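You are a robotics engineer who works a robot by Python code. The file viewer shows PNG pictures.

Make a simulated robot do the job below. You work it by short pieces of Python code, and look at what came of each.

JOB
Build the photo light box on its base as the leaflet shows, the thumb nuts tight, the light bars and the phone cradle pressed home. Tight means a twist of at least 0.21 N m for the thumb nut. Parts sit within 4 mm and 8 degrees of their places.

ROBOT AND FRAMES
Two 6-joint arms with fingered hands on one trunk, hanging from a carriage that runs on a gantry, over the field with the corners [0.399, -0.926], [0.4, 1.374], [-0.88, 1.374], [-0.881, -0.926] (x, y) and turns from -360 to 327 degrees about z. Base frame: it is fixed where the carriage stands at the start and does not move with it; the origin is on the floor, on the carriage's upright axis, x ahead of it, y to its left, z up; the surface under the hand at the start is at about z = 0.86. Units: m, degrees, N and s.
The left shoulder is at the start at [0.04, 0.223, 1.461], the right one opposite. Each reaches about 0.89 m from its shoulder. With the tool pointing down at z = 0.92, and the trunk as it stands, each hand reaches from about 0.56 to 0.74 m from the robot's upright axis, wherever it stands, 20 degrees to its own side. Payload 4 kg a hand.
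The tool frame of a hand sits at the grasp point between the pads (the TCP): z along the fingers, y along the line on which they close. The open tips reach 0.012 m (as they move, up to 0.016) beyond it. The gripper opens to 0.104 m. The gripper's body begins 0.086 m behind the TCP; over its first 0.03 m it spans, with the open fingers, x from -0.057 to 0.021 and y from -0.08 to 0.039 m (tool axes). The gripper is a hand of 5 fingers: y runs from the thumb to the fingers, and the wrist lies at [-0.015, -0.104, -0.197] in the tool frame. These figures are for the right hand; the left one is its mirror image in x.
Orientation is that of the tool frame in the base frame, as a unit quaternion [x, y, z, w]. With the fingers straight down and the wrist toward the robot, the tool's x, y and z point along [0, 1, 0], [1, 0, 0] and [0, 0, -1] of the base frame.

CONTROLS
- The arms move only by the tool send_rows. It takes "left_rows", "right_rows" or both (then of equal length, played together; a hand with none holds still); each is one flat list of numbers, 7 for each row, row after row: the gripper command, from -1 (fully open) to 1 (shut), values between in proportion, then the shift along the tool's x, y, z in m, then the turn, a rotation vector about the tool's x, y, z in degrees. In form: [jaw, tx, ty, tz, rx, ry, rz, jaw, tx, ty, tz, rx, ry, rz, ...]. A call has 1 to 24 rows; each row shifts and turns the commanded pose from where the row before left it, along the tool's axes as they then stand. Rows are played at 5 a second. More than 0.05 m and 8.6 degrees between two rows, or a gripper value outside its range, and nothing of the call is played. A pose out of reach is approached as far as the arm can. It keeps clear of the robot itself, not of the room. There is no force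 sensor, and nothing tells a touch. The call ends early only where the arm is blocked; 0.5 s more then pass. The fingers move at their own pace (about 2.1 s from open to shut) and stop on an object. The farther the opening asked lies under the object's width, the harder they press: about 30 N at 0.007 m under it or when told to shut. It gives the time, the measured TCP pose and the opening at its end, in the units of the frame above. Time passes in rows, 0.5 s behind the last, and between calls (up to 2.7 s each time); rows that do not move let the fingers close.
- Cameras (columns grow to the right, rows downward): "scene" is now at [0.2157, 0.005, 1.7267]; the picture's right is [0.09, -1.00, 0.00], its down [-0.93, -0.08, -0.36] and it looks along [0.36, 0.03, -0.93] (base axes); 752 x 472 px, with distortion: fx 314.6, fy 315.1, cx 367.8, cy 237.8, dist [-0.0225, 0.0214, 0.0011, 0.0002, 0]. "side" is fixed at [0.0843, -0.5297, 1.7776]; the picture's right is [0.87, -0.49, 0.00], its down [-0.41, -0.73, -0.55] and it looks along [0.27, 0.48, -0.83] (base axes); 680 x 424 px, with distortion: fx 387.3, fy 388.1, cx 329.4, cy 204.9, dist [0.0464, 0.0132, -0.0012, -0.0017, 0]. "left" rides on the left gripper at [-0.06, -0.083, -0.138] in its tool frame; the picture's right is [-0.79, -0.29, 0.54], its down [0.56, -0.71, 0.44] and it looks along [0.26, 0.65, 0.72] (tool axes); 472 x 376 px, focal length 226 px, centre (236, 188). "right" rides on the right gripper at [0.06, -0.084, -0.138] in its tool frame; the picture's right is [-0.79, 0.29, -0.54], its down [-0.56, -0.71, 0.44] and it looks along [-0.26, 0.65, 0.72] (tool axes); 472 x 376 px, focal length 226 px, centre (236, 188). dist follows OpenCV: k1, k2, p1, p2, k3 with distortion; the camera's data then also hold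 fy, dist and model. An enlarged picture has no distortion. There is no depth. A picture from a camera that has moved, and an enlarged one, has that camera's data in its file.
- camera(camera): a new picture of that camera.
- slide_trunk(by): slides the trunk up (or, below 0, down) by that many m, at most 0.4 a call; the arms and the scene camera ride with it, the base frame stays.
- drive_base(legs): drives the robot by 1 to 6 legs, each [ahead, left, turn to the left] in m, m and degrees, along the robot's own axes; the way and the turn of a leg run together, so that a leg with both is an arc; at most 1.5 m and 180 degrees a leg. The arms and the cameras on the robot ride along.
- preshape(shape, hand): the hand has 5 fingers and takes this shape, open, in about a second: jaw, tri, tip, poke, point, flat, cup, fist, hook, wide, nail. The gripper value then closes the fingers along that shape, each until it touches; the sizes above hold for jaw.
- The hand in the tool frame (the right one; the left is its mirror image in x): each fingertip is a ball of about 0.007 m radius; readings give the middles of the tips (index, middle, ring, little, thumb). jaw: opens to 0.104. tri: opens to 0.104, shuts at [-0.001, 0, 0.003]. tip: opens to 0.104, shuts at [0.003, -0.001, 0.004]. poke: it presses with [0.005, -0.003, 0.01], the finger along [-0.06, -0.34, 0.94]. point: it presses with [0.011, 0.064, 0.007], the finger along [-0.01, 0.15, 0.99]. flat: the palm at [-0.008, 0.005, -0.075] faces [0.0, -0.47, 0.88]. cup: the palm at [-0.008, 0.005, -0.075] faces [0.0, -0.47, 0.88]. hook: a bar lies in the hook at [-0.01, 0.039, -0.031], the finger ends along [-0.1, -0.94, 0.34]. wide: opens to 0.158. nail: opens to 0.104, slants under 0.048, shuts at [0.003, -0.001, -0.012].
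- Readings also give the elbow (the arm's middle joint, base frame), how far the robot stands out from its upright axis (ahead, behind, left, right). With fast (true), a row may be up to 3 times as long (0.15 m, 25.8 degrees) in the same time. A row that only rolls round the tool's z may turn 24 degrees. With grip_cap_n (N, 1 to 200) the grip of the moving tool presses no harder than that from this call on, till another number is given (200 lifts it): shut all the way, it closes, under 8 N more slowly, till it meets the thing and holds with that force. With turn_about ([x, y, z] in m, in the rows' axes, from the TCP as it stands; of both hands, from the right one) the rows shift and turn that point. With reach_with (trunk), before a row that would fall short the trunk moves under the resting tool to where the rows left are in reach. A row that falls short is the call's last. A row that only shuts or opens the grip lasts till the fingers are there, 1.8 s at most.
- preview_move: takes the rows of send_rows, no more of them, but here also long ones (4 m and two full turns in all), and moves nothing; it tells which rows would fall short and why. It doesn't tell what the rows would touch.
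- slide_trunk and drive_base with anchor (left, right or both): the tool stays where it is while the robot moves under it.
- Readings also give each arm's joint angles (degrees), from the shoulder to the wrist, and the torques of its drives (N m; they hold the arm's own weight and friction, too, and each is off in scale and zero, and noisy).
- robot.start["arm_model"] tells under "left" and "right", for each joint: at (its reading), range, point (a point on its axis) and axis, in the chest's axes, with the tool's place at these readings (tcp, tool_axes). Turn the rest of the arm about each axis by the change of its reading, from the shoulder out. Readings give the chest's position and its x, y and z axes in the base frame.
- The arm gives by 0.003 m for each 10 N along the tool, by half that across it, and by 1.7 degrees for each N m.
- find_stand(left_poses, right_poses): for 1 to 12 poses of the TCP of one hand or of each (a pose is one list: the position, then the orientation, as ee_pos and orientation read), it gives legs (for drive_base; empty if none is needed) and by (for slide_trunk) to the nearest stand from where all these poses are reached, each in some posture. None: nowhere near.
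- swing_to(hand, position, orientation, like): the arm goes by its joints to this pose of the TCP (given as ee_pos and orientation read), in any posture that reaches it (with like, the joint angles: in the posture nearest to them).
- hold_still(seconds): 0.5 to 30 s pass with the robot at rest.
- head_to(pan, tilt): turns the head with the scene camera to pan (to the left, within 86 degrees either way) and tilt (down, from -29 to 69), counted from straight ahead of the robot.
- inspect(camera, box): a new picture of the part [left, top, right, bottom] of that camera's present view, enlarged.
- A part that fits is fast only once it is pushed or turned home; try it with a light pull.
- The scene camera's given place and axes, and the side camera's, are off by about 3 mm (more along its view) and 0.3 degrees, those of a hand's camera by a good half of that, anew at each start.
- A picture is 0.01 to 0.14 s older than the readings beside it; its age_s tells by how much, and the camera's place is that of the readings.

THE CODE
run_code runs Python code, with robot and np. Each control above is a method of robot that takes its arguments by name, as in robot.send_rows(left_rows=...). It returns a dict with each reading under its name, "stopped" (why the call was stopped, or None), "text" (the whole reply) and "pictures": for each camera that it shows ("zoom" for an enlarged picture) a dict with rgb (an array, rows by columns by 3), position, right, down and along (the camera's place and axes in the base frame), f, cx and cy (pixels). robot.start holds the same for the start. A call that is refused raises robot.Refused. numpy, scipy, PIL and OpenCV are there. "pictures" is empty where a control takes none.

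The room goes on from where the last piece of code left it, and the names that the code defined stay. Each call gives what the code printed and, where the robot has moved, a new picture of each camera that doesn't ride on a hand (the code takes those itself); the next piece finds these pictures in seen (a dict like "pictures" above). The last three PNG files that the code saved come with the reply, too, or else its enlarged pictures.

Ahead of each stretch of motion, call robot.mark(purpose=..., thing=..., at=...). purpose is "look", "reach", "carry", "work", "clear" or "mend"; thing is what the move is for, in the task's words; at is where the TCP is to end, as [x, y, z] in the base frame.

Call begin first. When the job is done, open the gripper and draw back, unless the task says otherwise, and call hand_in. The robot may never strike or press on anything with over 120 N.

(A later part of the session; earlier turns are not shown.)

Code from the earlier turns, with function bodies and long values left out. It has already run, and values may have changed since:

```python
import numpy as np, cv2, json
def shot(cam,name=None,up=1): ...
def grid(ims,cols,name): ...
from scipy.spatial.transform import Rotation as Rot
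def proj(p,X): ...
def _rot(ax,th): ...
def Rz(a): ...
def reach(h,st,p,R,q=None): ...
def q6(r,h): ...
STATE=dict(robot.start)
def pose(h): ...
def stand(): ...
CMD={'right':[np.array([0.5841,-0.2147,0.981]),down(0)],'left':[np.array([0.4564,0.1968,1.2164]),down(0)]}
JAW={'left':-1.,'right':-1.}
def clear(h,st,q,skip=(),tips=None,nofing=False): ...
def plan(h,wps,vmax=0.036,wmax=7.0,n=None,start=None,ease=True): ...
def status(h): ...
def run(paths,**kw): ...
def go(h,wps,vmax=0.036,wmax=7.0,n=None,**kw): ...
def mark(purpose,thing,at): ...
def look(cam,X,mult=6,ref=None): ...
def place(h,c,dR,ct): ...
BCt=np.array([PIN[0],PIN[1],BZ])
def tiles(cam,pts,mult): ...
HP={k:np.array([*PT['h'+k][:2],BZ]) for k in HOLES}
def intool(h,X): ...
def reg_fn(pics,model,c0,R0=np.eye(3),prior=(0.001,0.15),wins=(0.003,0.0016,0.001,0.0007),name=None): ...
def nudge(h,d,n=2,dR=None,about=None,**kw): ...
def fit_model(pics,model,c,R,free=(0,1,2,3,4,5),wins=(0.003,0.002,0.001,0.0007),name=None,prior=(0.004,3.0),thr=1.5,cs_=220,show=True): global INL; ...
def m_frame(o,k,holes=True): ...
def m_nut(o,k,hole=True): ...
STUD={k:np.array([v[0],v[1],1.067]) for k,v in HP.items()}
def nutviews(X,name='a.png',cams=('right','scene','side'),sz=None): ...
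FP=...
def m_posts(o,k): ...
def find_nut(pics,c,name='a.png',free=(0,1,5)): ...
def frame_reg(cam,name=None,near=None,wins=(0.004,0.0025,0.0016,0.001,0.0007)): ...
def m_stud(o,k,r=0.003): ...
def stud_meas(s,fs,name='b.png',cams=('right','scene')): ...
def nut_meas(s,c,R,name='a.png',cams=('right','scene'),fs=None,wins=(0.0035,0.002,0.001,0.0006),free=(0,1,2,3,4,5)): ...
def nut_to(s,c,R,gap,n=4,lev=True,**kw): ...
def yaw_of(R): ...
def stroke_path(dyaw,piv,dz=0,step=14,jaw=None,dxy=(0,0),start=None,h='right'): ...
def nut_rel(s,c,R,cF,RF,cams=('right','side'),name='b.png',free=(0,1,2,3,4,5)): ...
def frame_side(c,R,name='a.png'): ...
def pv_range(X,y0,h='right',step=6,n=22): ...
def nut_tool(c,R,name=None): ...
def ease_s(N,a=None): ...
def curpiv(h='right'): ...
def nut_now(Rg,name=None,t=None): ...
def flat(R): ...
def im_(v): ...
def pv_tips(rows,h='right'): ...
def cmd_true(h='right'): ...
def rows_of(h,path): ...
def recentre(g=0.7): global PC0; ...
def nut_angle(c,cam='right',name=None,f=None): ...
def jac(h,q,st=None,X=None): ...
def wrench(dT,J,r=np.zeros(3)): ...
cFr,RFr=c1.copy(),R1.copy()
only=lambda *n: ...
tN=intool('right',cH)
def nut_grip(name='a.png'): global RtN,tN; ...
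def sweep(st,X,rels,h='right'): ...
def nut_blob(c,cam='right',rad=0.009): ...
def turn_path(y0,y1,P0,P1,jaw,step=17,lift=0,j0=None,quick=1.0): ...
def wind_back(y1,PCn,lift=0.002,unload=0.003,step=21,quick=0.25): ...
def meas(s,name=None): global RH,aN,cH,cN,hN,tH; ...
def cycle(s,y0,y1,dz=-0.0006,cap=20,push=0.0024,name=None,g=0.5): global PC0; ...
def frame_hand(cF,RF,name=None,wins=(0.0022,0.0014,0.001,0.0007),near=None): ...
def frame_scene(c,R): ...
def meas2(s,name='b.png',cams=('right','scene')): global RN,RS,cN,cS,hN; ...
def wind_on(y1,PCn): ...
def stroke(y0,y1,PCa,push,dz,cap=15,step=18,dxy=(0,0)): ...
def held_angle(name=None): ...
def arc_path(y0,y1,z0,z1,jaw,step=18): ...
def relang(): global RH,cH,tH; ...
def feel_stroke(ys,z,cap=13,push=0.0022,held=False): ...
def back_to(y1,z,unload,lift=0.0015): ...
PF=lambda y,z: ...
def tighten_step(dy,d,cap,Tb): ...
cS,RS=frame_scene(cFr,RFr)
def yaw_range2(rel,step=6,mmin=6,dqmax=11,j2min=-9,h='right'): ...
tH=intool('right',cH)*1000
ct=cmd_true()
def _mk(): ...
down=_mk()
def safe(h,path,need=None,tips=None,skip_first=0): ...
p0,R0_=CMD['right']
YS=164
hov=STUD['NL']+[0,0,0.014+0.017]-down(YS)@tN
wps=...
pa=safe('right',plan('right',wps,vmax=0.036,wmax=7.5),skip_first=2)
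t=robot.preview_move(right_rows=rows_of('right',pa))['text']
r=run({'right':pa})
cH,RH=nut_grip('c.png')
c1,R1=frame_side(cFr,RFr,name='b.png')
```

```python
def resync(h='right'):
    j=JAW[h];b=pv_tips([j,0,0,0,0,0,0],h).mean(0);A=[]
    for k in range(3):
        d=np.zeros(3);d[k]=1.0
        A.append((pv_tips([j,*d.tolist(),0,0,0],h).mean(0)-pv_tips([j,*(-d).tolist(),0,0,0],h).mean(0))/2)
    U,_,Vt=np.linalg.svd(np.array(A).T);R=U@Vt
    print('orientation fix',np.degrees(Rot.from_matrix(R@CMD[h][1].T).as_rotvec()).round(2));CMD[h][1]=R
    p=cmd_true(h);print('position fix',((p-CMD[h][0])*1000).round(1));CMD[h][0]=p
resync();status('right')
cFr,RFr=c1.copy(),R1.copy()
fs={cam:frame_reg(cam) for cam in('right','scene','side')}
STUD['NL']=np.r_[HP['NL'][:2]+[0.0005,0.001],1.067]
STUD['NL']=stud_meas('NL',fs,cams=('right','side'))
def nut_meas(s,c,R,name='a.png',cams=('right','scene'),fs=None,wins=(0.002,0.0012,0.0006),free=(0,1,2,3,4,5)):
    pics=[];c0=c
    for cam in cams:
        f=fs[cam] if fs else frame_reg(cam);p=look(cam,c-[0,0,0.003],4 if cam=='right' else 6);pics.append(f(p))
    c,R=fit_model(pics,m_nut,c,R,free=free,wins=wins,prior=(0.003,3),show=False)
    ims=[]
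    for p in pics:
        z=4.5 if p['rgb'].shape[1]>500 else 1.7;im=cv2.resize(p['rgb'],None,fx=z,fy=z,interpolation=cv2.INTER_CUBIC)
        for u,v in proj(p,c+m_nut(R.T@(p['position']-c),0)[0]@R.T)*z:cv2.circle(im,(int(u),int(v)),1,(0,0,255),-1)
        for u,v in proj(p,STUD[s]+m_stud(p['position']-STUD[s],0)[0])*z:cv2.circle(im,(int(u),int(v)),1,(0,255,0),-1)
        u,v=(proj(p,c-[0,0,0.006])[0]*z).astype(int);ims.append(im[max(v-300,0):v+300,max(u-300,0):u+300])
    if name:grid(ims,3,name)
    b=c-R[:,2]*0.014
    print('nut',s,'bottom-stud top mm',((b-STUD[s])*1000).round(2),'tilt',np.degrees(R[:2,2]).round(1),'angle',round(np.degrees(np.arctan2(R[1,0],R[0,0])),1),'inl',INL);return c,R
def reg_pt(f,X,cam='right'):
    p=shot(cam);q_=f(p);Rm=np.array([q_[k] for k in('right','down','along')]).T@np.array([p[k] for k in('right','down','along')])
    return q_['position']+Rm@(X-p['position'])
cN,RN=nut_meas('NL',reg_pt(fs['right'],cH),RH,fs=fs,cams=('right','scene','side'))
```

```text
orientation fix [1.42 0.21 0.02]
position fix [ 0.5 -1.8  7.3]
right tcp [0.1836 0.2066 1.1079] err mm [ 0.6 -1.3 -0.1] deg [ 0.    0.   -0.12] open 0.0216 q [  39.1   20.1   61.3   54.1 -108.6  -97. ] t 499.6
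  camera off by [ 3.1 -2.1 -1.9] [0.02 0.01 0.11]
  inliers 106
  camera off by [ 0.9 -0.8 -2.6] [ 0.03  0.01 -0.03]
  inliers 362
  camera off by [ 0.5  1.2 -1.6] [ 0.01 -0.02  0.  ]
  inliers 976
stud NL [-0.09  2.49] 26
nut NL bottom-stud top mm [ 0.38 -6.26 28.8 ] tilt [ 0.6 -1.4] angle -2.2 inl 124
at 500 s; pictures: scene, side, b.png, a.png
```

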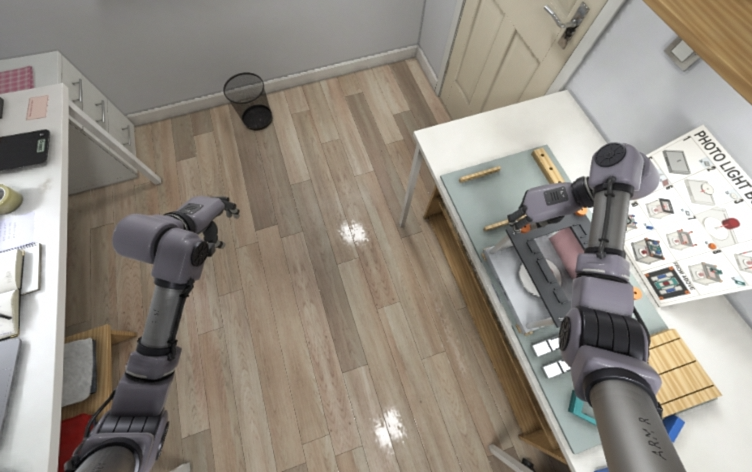

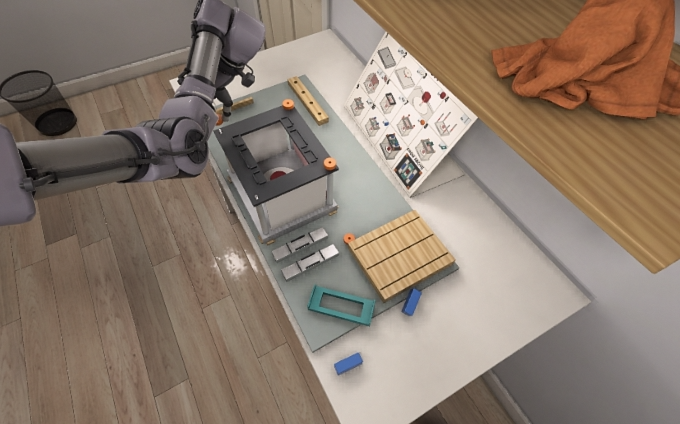

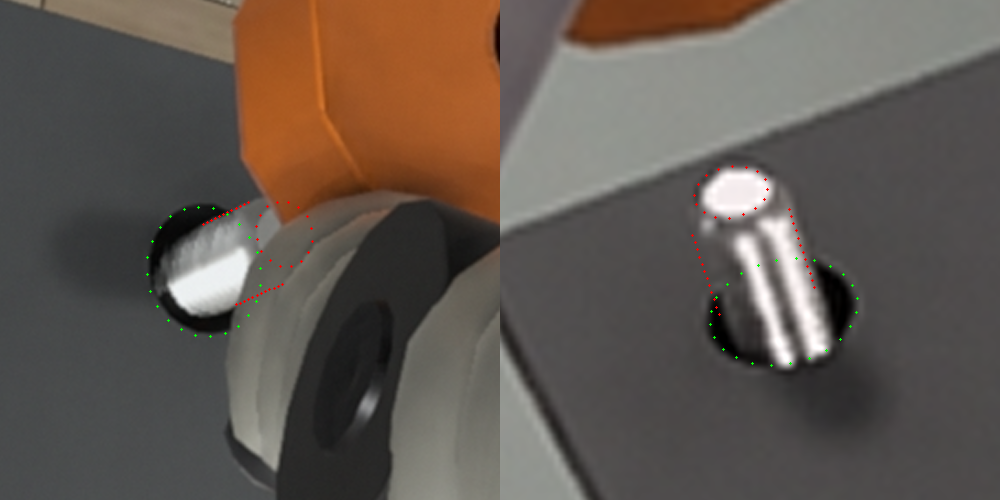

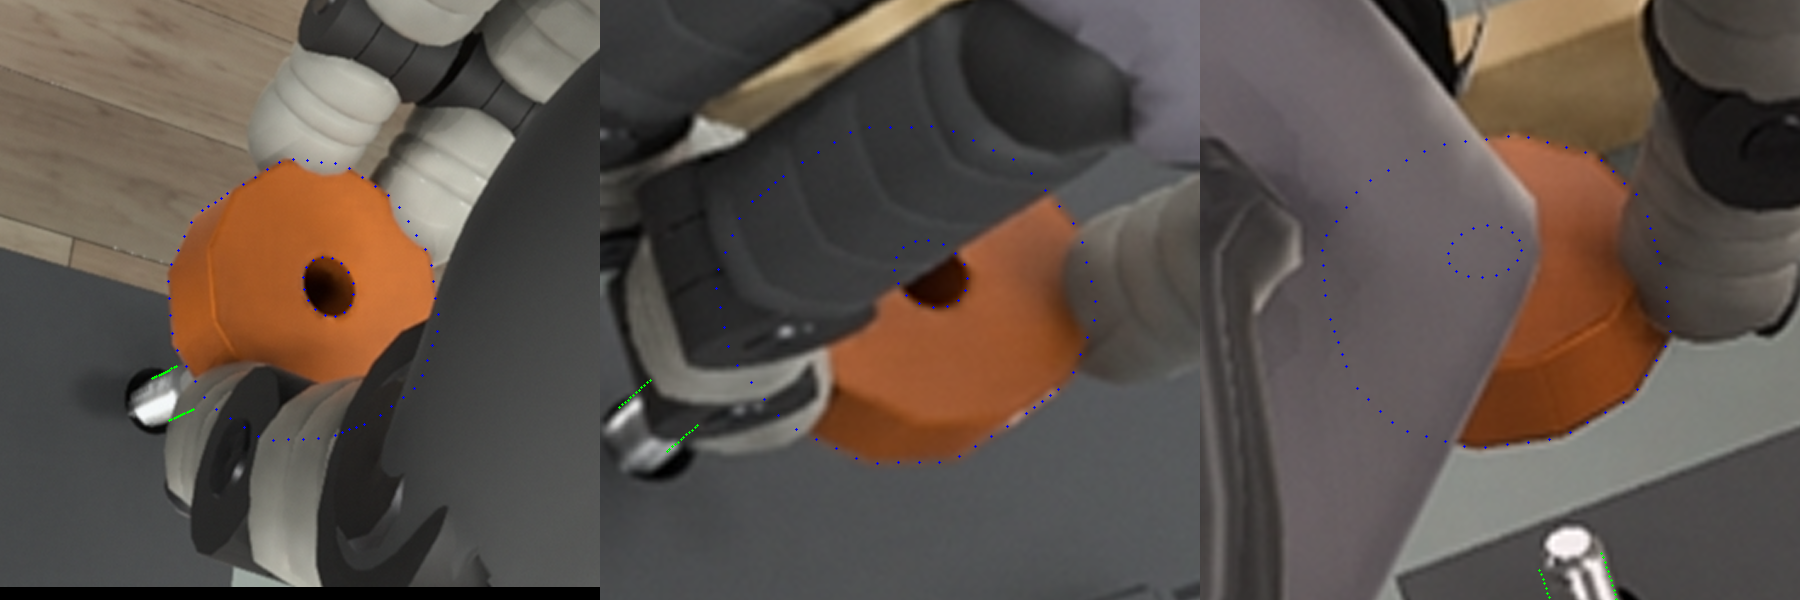

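```python
mark('carry','thumb nut',STUD['NL']+[0,0,0.008])
b=cN-RN[:,2]*0.014;dR=down(164)@CMD['right'][1].T;tg=STUD['NL']+[0,0,0.002]
w=place('right',b,dR,tg);go('right',[(w[0]+[0,0,0.012],w[1]),w],n=5)
cN,RN=tg+dR@(cN-b),dR@RN
def regs():return {cam:frame_reg(cam) for cam in('right','scene','side')}
C3=('right','scene','side')
fs=regs();cN,RN=nut_meas('NL',cN,RN,fs=fs,cams=C3)
```

```text
right tcp [0.1827 0.2149 1.08  ] err mm [ 0.1  0.4 -1.3] deg [ 0.16 -0.02 -0.01] open 0.0215 q [  42.3   17.8   51.2   49.3 -104.8 -102. ] t 501.0
  camera off by [ 3.7 -1.3 -0.3] [-0.01 -0.01 -0.  ]
  inliers 83
  camera off by [ 0.9 -0.6 -2.3] [ 0.01 -0.03 -0.  ]
  inliers 362
  camera off by [ 0.5  1.2 -1.6] [ 0.01 -0.02  0.01]
  inliers 958
nut NL bottom-stud top mm [ 0.07 -0.46  0.35] tilt [ 0.5 -0.1] angle -1.6 inl 153
at 501 s; pictures: scene, side, a.png
```

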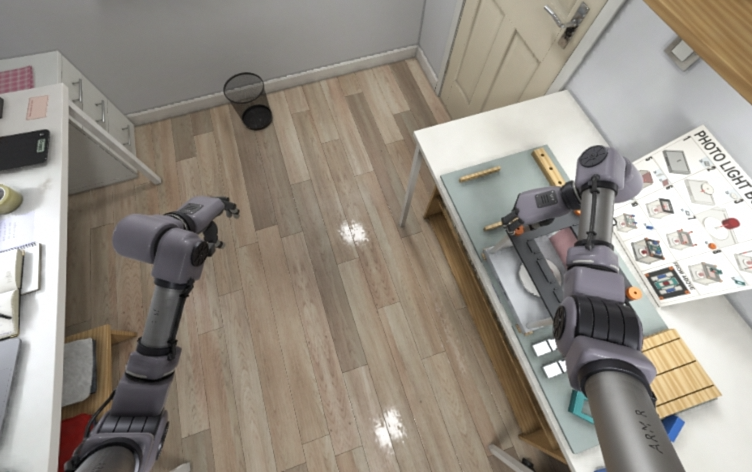

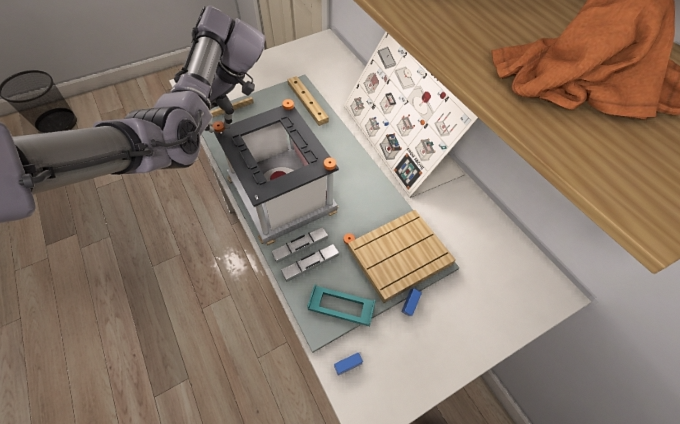

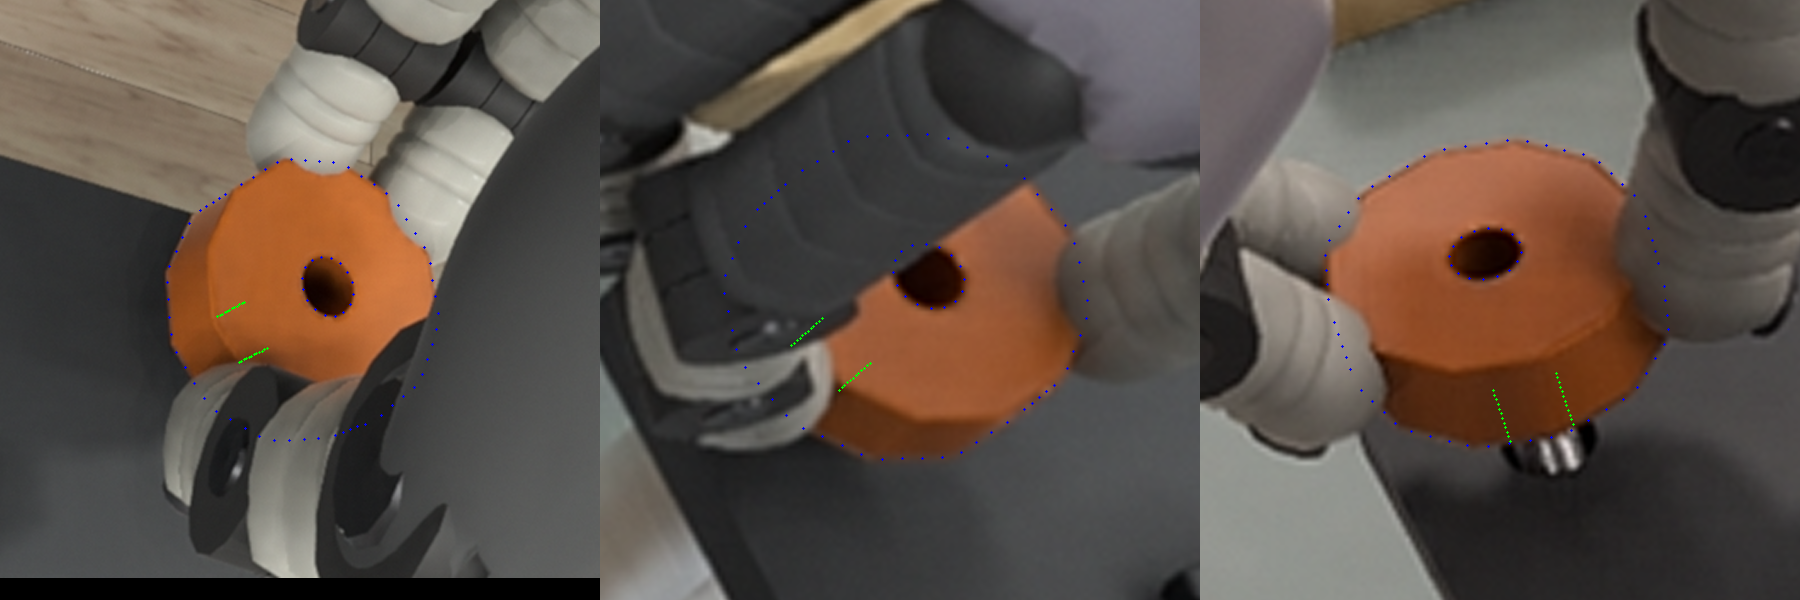

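```python
nudge('right',[0,0.3,-6.0],n=4)
print(STATE['right_joint torques'])
fs=regs();cN,RN=nut_meas('NL',cN-[0,0,0.005],RN,fs=fs,cams=C3)
cH,RH=nut_grip(None)
print(pv_range(CMD['right'][0],66,step=7,n=22));sweep(stand(),CMD['right'][0],[-140,-134,-120,-90,-60,-30,0,50,98,106,112])
```

```text
right tcp [0.1823 0.2145 1.0751] err mm [-0.3 -0.3 -0.2] deg [ 0.23 -0.11 -0.01] open 0.0215 q [  42.6   17.6   49.7   48.8 -103.9 -103. ] t 501.9
[17.17, 4.24, -0.48, 6.42, -0.09, -0.16, -0.06]
  camera off by [ 3.4 -2.7 -1.5] [ 0.03  0.03 -0.02]
  inliers 82
  camera off by [ 0.7 -0.6 -2.3] [ 0.02 -0.02 -0.01]
  inliers 357
  camera off by [ 0.4  1.2 -1.6] [ 0.01 -0.02  0.  ]
  inliers 951
nut NL bottom-stud top mm [ 0.4  -0.51 -4.91] tilt [ 0.2 -0.3] angle -1.6 inl 152
fit [0.1854 0.2124 1.0753] rot [-0.71 -0.16 27.78] ['50/74']
in tool [ 1.13 -3.56 -0.22] axis in tool (deg) [ 0.8 -0.4]
[(-88, 'ok'), (185, 'the arm is stretched')]
   -140 7 [  49.   -1.   29.  -24. -108.  140.] 0.266
   -134 8 [  46.   -2.   35.  -28. -107.  134.] 0.276
   -120 10 [  40.   -3.   46.  -34. -105.  119.] 0.299
   -90 19 [ 28.  -4.  64. -40. -93.  90.] 0.322
   -60 21 [ 19.  -2.  79. -34. -80.  61.] 0.319
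   -30 26 [ 14.   3.  89. -15. -71.  31.] 0.304
   0 35 [ 12.  12.  93.  12. -68.   1.] 0.269
   50 34 [ 22.  22.  81.  50. -81. -52.] 0.192
   98 11 [  44.   17.   48.   48. -104. -104.] 0.156
   106 10 [  49.   16.   39.   44. -105. -114.] 0.155
   112 10 [  54.   15.   29.   39. -105. -123.] 0.156
at 502 s; pictures: scene, side, a.png
```

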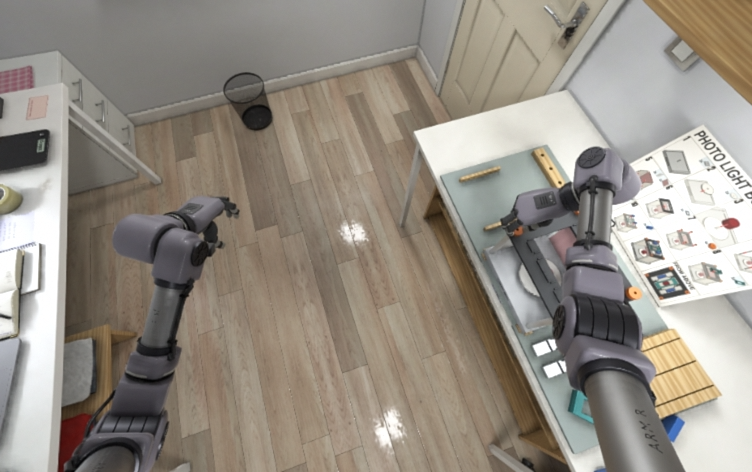

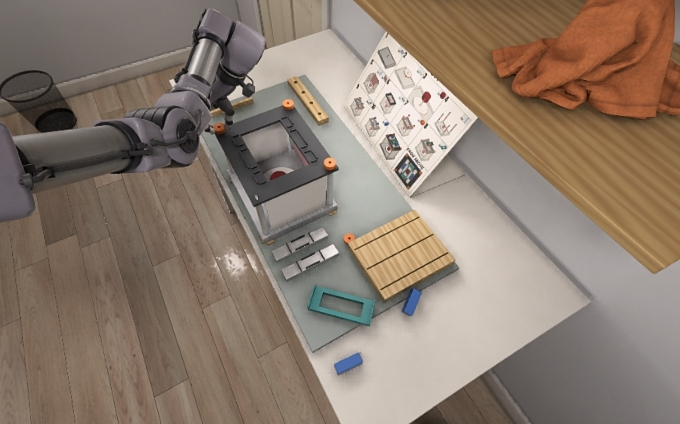

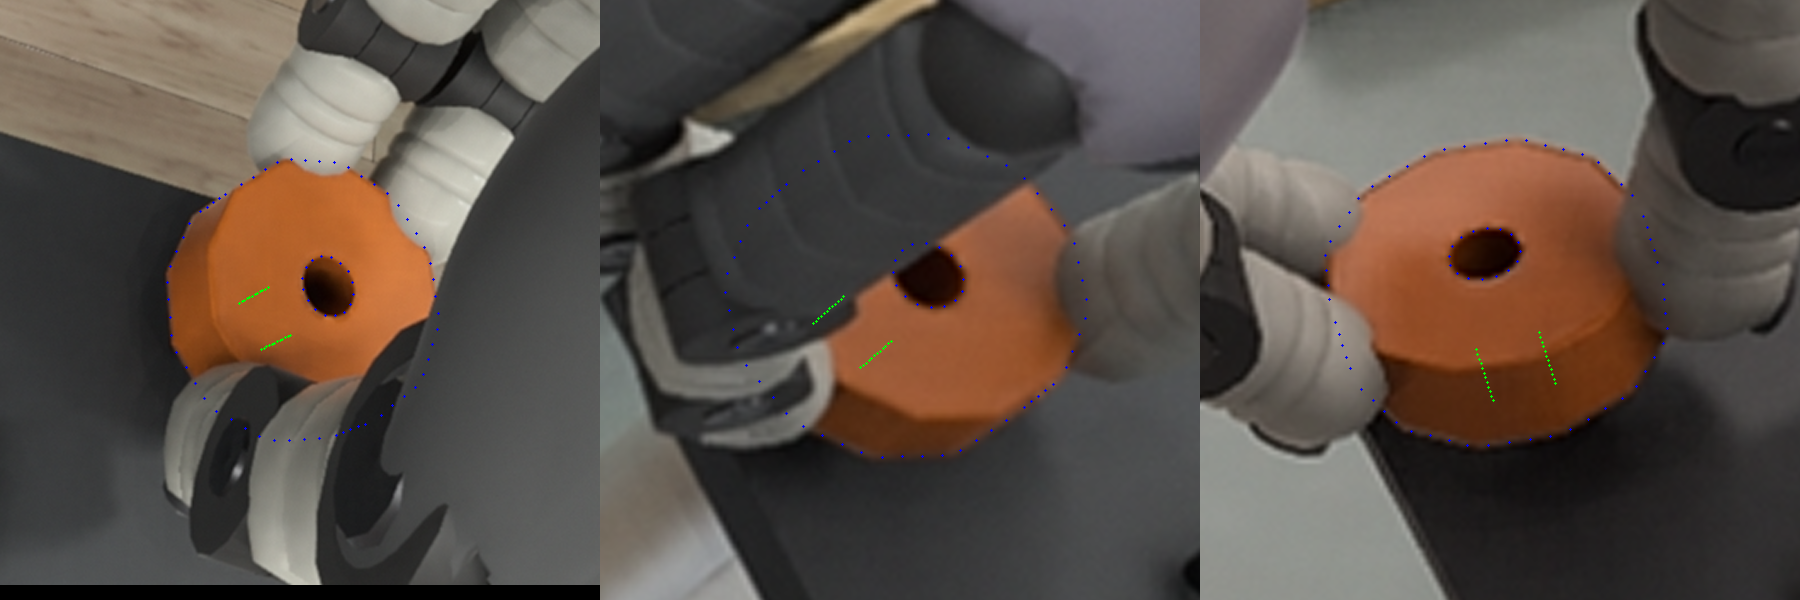

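```python
piv=np.array([0.0001,-0.0012,0]);p0,R0_=CMD['right'];PC0=p0+R0_@piv;print(PC0)
p1=p0-[0,0,0.0026]
pa=[(p1,R0_,1.0)]+stroke_path(-234,piv,-0.6,step=16,start=(p1,R0_))
safe('right',pa,need={'box':-0.01})
mark('work','thumb nut',pa[-1][0]);run({'right':pa},grip_cap_n=20);print(STATE['right_joint torques'])
def meas3(s,name='b.png',cams=C3):
    global cN,RN,hN,cS,RS,tH,cH,RH
    cS,RS=frame_side(cFr,RFr,name=None)
    cH,RH=held_angle();tH=intool('right',cH)*1000
    pics=[]
    for cam in cams:
        T=tiles(cam,[STUD[s]-[0,0,0.01]]+FP,2.5 if cam=='right' else 6)
        f=reg_fn(T,lambda o,k:m_frame(o,k,False),cS,RS,wins=(0.004,0.0025,0.0016,0.001,0.0007),prior=(0.0015,0.12 if cam=='right' else 0.03))
        if cam=='right':c0=reg_pt(f,cH)
        pics.append(f(look(cam,cH-[0,0,0.003],4 if cam=='right' else 6)))
    c0[2]=cN[2]*0.5+c0[2]*0.5
    cN,RN=fit_model(pics,m_nut,c0,flat(RH),wins=(0.002,0.0012,0.0006),prior=(0.003,3),name=name)
    b=cN-RN[:,2]*0.014;hN=b[2]-cS[2];hole=np.r_[np.sign(HP[s][:2]-BCt[:2])*[0.095,0.115],0]
    print('OVER FRAME',round(hN*1000,2),'off hole',((RS.T@(b-cS)-hole)[:2]*1000).round(1),'off start',((b-STUD[s])[:2]*1000).round(1))
meas3('NL',name='a.png')
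```

```text
[0.1837 0.2143 1.0753]
17 rows, margin 7.9 step 17.1 {'shelf': (0.158, 'shelf', 'wmotor', 0), 'leaf': (0.383, 'leaf3', 'wmotor', 0), 'box': (0.004, 'top', 'f1', 7), 'low': (0.173, 'rails', 'f1', 3)} end [  47.   -2.   32.  -26. -107.  136.]
right tcp [0.1851 0.2139 1.0743] err mm [1.  0.7 2.2] deg [ 0.23  0.04 -0.08] open 0.0216 q [  47.    -1.5   33.1  -26.  -107.5  136.2] t 505.9
[15.9, 0.86, -0.44, 5.43, -0.71, -0.32, 0.07]
fit [0.2762 0.0996 1.0572] rot [0.   0.   0.03] ['148/378', '137/378', '161/378']
frame - base centre mm [0.1 1. ] yaw 0.03
nut angle mod 30: 4.2 rel. to hand 15.7 in tool [-0.1 -3.  -1.2] inl 47
  camera off by [2.  1.7 0.6] [ 0.18 -0.15 -0.06]
  camera off by [ 0.2 -0.7 -1.6] [ 0.02 -0.06 -0.05]
  camera off by [ 0.5  1.2 -1.6] [ 0.01 -0.02 -0.  ]
fit [0.1821 0.2152 1.0751] rot [2.22 0.41 2.98] ['45/74', '17/74', '35/74']
OVER FRAME 3.96 off hole [0.8 1.1] off start [ 0.7 -0.4]
at 506 s; pictures: scene, side, a.png
```

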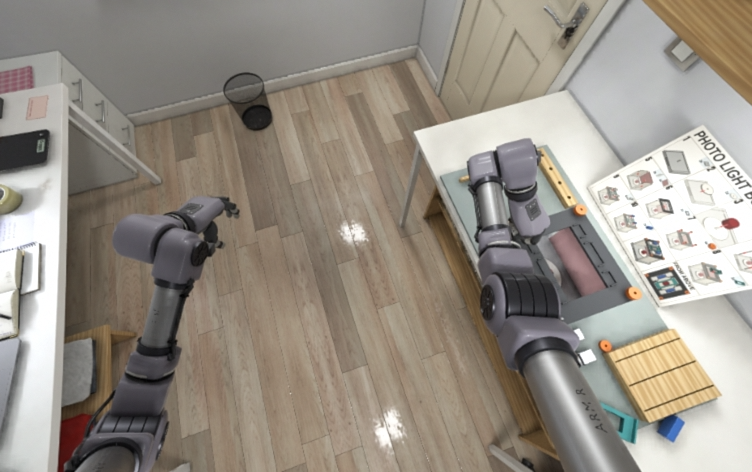

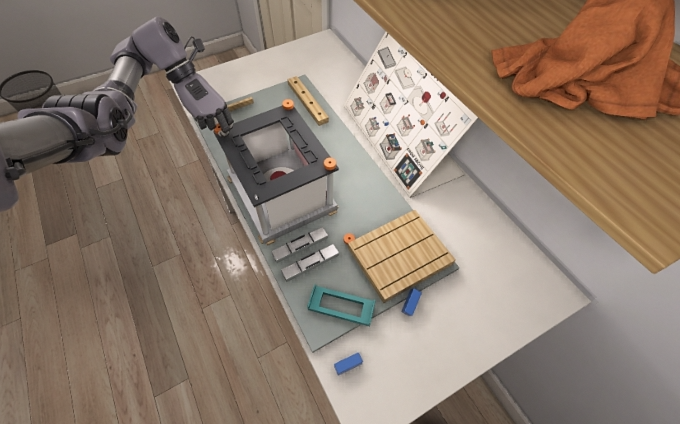

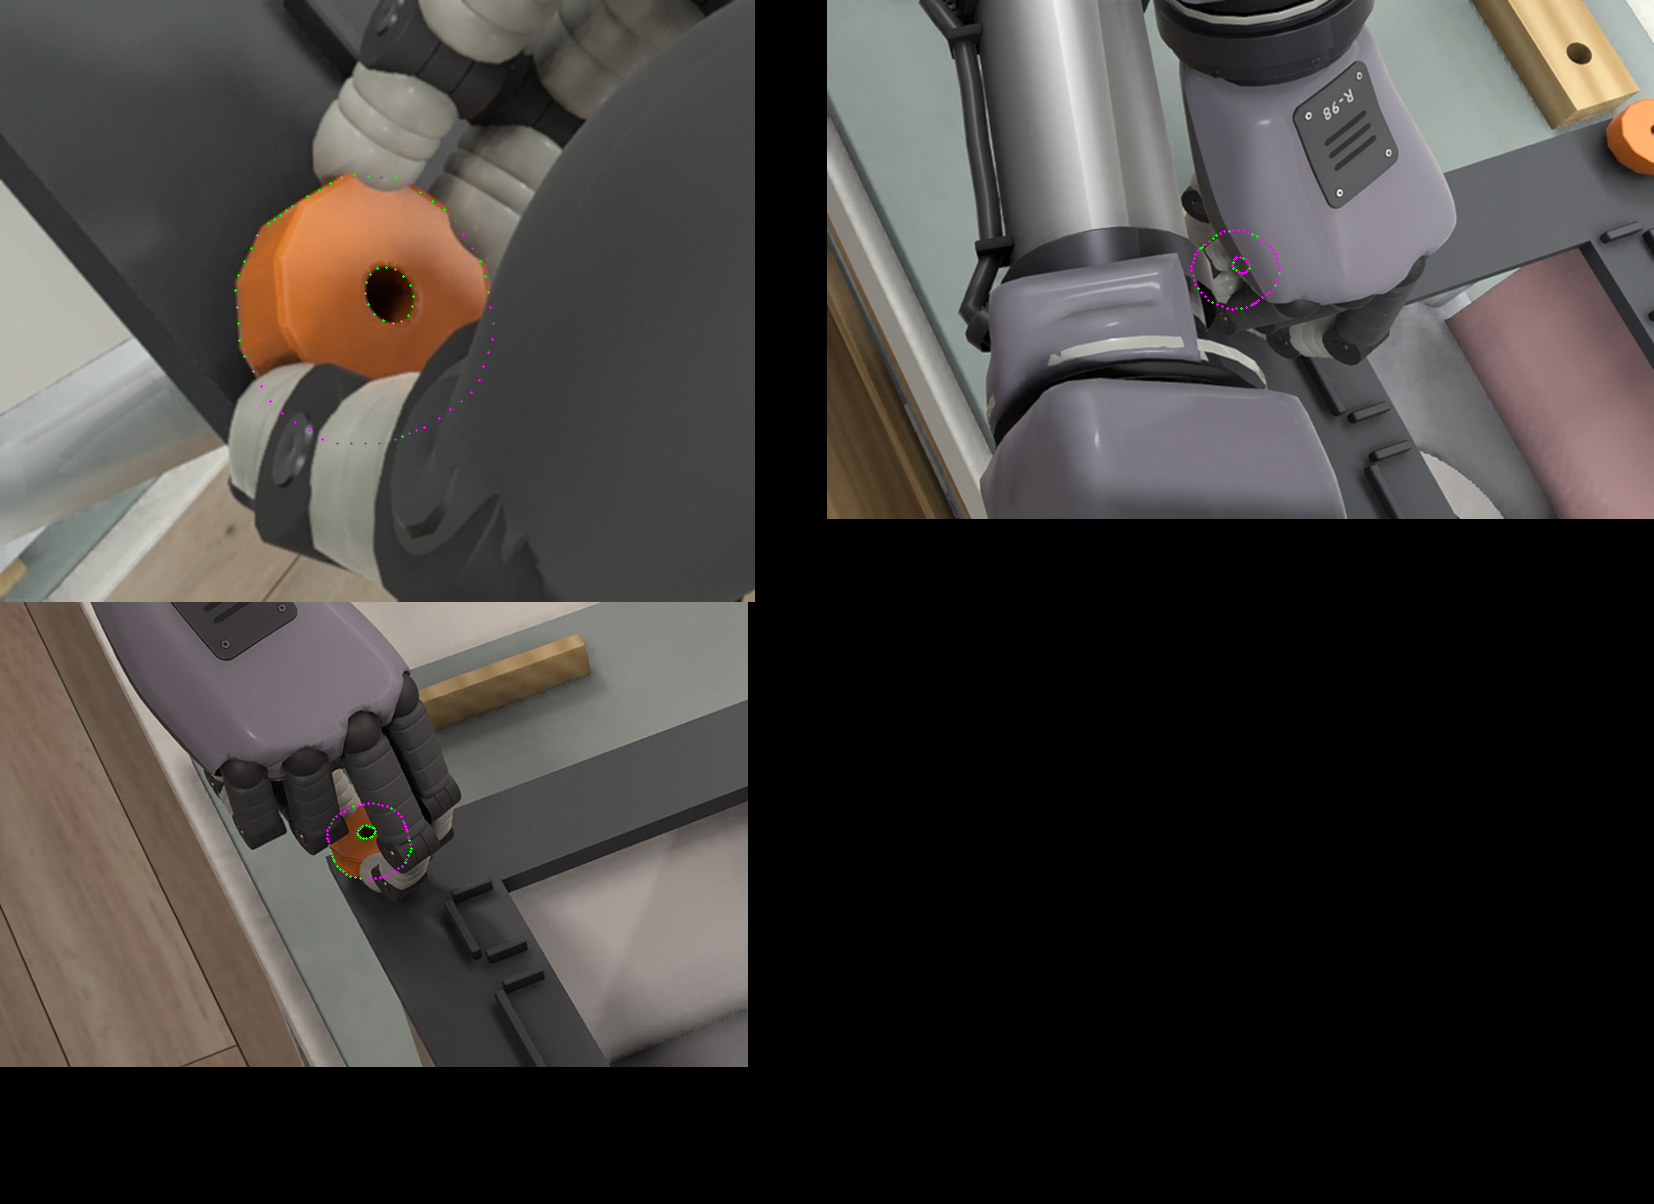

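```python
PC0=np.array([0.1834,0.2145,1.0748]);TG=np.array([0.5,-1.2,-0.2]);Y0,Y1=170,-70
wind_back(Y0,PC0,unload=0.0026,lift=0.0015);meas3('NL',name=None)
def cyc(s,cap=20,push=0.0027,name=None):
    global PC0
    PC0[2]+=0.6*(TG[2]-tH[2])/1000
    stroke(Y0,Y1,PC0,push,-0.00067,cap=cap,step=19);PC0[2]-=0.00067
    wind_back(Y0,PC0,unload=push,lift=0.0015);meas3(s,name=name)
for i in range(3):cyc('NL',name='a.png' if i==2 else None)
```

```text
right tcp [0.1844 0.2135 1.0729] err mm [-0.1 -0.9 -1.9] deg [0.03 0.32 0.02] open 0.0393 q [  47.    16.7   41.5   45.7 -105.  -111.2] t 510.4
fit [0.2764 0.0998 1.0572] rot [ 0.    0.   -0.04] ['145/378', '133/378', '159/378']
frame - base centre mm [0.2 1.1] yaw -0.04
nut angle mod 30: 3.6 rel. to hand 16.4 in tool [ 1.9  1.2 -3.2] inl 71
  camera off by [ 1.3 -1.6  0.4] [ 0.11 -0.03 -0.08]
  camera off by [ 0.9 -1.2 -3.6] [ 0.04  0.01 -0.05]
  camera off by [ 0.5  1.2 -1.6] [ 0.01 -0.03 -0.01]
fit [0.1814 0.2139 1.0753] rot [ 0.77 -0.2   3.69] ['72/74', '43/74', '74/74']
OVER FRAME 4.14 off hole [-0.  -0.8] off start [ 0.1 -2.1]
right tcp [0.1844 0.2153 1.0749] err mm [ 1.5 -0.2  1.6] deg [ 0.15 -0.21 -0.08] open 0.0185 q [  47.1   -1.6   33.1  -26.1 -107.7  136.5] t 514.9
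torques [-0.56, -0.4, 0.08] 16.61 tips [[0.0067, 0.0176, 0.0043], [-0.0107, 0.0151, 0.0037], [-0.0005, -0.0201, 0.0027]]
right tcp [0.1838 0.2138 1.0759] err mm [-0.7 -0.6 -0.1] deg [0.34 0.13 0.18] open 0.0402 q [  46.1   16.8   43.4   46.1 -105.5 -110.7] t 519.4
fit [0.2762 0.0997 1.0572] rot [ 0.    0.   -0.01] ['148/378', '138/378', '155/378']
frame - base centre mm [0.1 1.1] yaw -0.01
nut angle mod 30: 2.5 rel. to hand 17.6 in tool [ 0.1 -3.1 -0.1] inl 70
  camera off by [ 4.  -2.4  0.4] [ 0.06 -0.02  0.06]
  camera off by [ 1.5 -0.7 -3. ] [ 0.03  0.03 -0.03]
  camera off by [ 0.4  1.2 -1.5] [ 0.01 -0.03 -0.01]
fit [0.1824 0.2159 1.0749] rot [0.13 0.14 2.73] ['68/74', '40/74', '74/74']
OVER FRAME 3.68 off hole [1.1 1.2] off start [ 1.1 -0.2]
right tcp [0.1849 0.2164 1.0761] err mm [2.  0.9 3.6] deg [ 0.17 -0.32 -0.08] open 0.0192 q [  47.2   -1.7   33.   -26.2 -107.6  136.7] t 523.8
torques [-0.62, -0.36, -0.07] 15.78 tips [[0.0069, 0.016, 0.0039], [-0.0101, 0.017, 0.0039], [-0.0008, -0.0188, 0.0026]]
right tcp [0.1848 0.215  1.0736] err mm [ 0.3  0.6 -1.6] deg [ 0.32 -0.03  0.34] open 0.0404 q [  46.6   16.7   42.3   45.7 -105.1 -111.2] t 528.2
fit [0.2764 0.0997 1.0572] rot [ 0.    0.   -0.01] ['148/378', '132/378', '160/378']
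frame - base centre mm [0.3 1. ] yaw -0.01
nut angle mod 30: 2.0 rel. to hand 18.4 in tool [2.5 0.6 0.9] inl 69
  camera off by [ 3.2 -2.7 -2.4] [0.05 0.02 0.03]
  camera off by [ 1.2 -0.5 -3.3] [ 0.03  0.01 -0.03]
  camera off by [ 0.5  1.2 -1.5] [ 0.01 -0.03 -0.  ]
fit [0.1801 0.2157 1.0744] rot [ 0.17 -0.65  1.87] ['67/74', '38/74', '72/74']
OVER FRAME 3.25 off hole [-1.2  1. ] off start [-1.  -0.4]
right tcp [0.1831 0.2155 1.0732] err mm [0.2 0.  2. ] deg [ 0.25 -0.07 -0.19] open 0.0212 q [  47.3   -1.7   32.5  -26.1 -107.3  136.8] t 532.6
torques [-0.47, -0.44, -0.05] 16.18 tips [[0.0072, 0.0183, 0.0043], [-0.0098, 0.017, 0.0033], [-0.0013, -0.0182, 0.0022]]
right tcp [0.1845 0.2145 1.074 ] err mm [-0.   0.1  0.1] deg [0.25 0.06 0.18] open 0.0402 q [  46.8   16.7   41.7   45.6 -104.9 -111.4] t 537.1
fit [0.2763 0.0997 1.0572] rot [ 0.    0.   -0.01] ['147/378', '137/378', '160/378']
frame - base centre mm [0.2 1. ] yaw -0.01
nut angle mod 30: 1.9 rel. to hand 18.3 in tool [ 0.8 -1.6 -0.5] inl 71
  camera off by [ 3.9 -1.8 -0.2] [ 0.04 -0.    0.07]
  camera off by [ 1.1 -0.6 -2.7] [ 0.03  0.01 -0.03]
  camera off by [ 0.5  1.2 -1.6] [ 0.01 -0.02 -0.01]
fit [0.1814 0.2155 1.074 ] rot [ 0.13 -0.32 32.54] ['70/74', '44/74', '74/74']
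OVER FRAME 2.8 off hole [0.1 0.9] off start [ 0.2 -0.6]
at 537 s; pictures: scene, side, a.png
```

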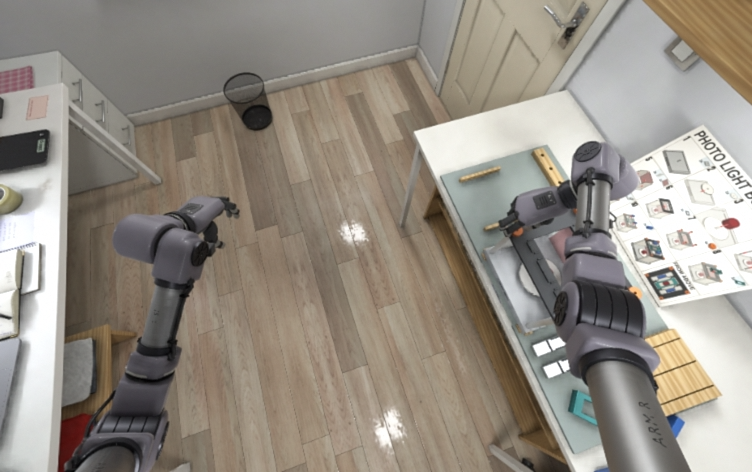

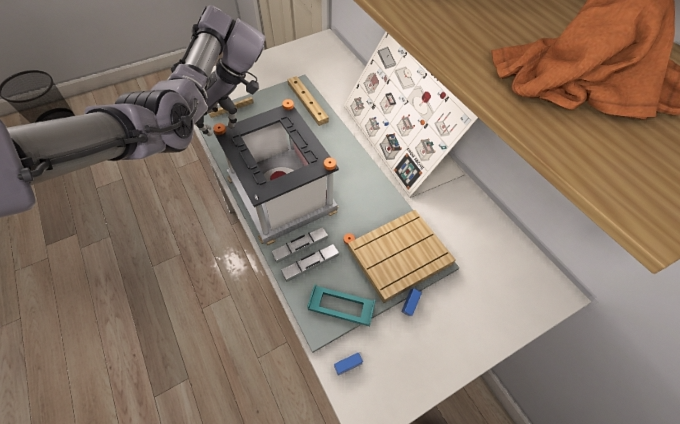

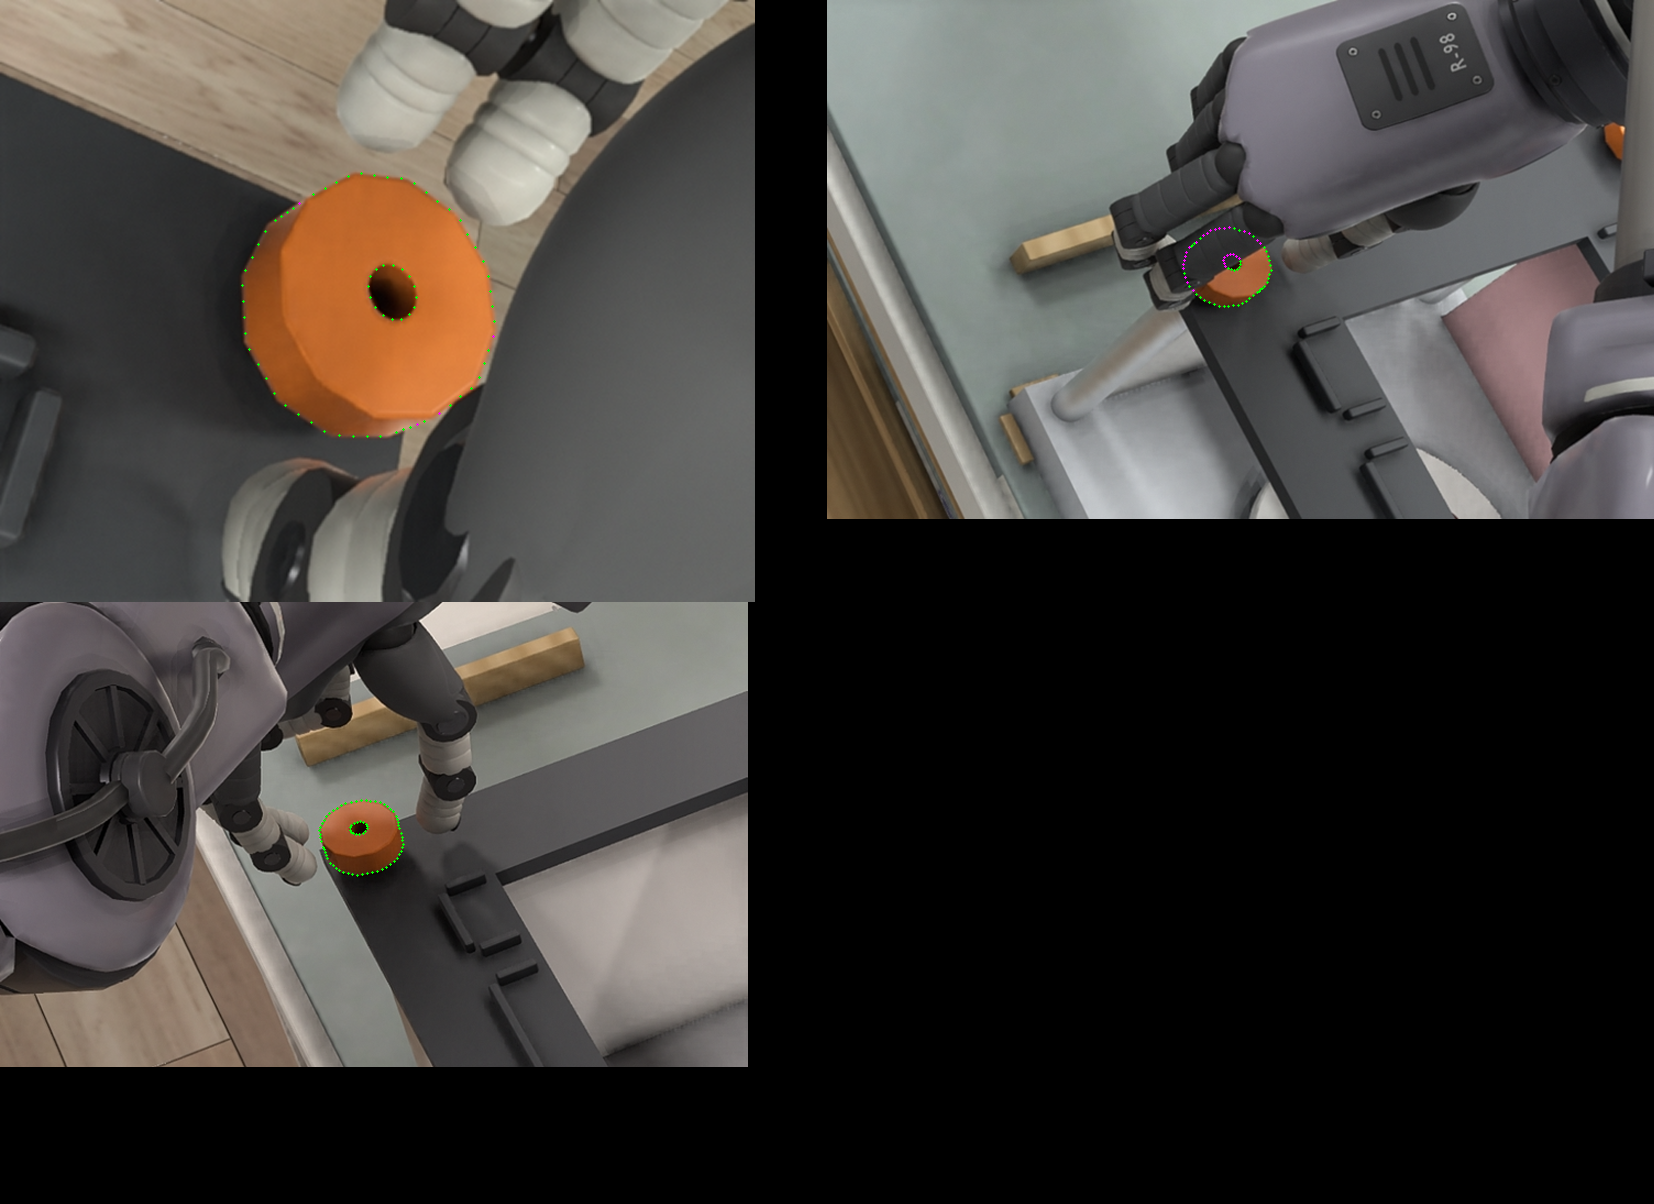

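```python
for i in range(2):cyc('NL',cap=22,push=0.0034,name='a.png' if i==1 else None)
```

```text
right tcp [0.1847 0.2148 1.0721] err mm [ 1.8 -0.7  2.1] deg [-0.03 -0.47  0.15] open 0.0215 q [  47.4   -1.7   32.   -26.4 -106.9  136.7] t 541.5
torques [-0.57, -0.4, 0.0] 15.94 tips [[0.0076, 0.0184, 0.0045], [-0.0102, 0.0177, 0.003], [0.0004, -0.018, 0.002]]
right tcp [0.1841 0.2147 1.0734] err mm [-0.4  0.3  0. ] deg [ 0.25  0.06 -0.14] open 0.0414 q [  46.6   16.7   41.9   45.8 -104.8 -111.1] t 545.9
fit [0.2764 0.0997 1.0572] rot [ 0.    0.   -0.04] ['147/378', '132/378', '155/378']
frame - base centre mm [0.2 1.1] yaw -0.04
nut angle mod 30: 2.7 rel. to hand 17.2 in tool [ 2.  -2.3  0.1] inl 73
  camera off by [ 3.9 -1.4 -0.7] [ 0.01 -0.   -0.11]
  camera off by [ 0.7 -0.7 -2.5] [ 0.01 -0.01 -0.03]
  camera off by [ 0.5  1.2 -1.6] [ 0.01 -0.03 -0.01]
fit [0.1819 0.2142 1.0733] rot [ 0.6  -0.1   2.71] ['74/74', '41/74', '73/74']
OVER FRAME 2.14 off hole [ 0.5 -0.5] off start [ 0.7 -1.8]
right tcp [0.1844 0.2156 1.0718] err mm [1.5 0.1 2.7] deg [ 0.08 -0.45 -0.19] open 0.0192 q [  47.6   -1.7   31.3  -26.2 -106.6  137.3] t 550.1
torques [-0.51, -0.23, 0.07] 16.23 tips [[0.007, 0.0175, 0.0042], [-0.0096, 0.0168, 0.0047], [-0.0013, -0.0186, 0.0029]]
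right tcp [0.185  0.213  1.0714] err mm [ 0.5 -1.4 -1.1] deg [ 0.25  0.06 -0.07] open 0.0397 q [  46.7   16.7   41.6   45.7 -104.6 -111.4] t 554.6
fit [0.2763 0.0997 1.0572] rot [ 0.    0.   -0.02] ['149/378', '141/378', '157/378']
frame - base centre mm [0.1 1. ] yaw -0.02
nut angle mod 30: 6.4 rel. to hand 13.5 in tool [-1.2  0.  -2.1] inl 67
  camera off by [ 2.4 -1.2  0.2] [ 0.07 -0.02  0.15]
  camera off by [ 0.7 -1.1 -2.9] [ 0.02  0.   -0.04]
  camera off by [ 0.5  1.2 -1.5] [ 0.01 -0.02 -0.01]
fit [0.1822 0.2153 1.0729] rot [ 0.14 -0.19  6.59] ['68/74', '44/74', '74/74']
OVER FRAME 1.7 off hole [0.9 0.7] off start [ 1.  -0.8]
at 555 s; pictures: scene, side, a.png
```

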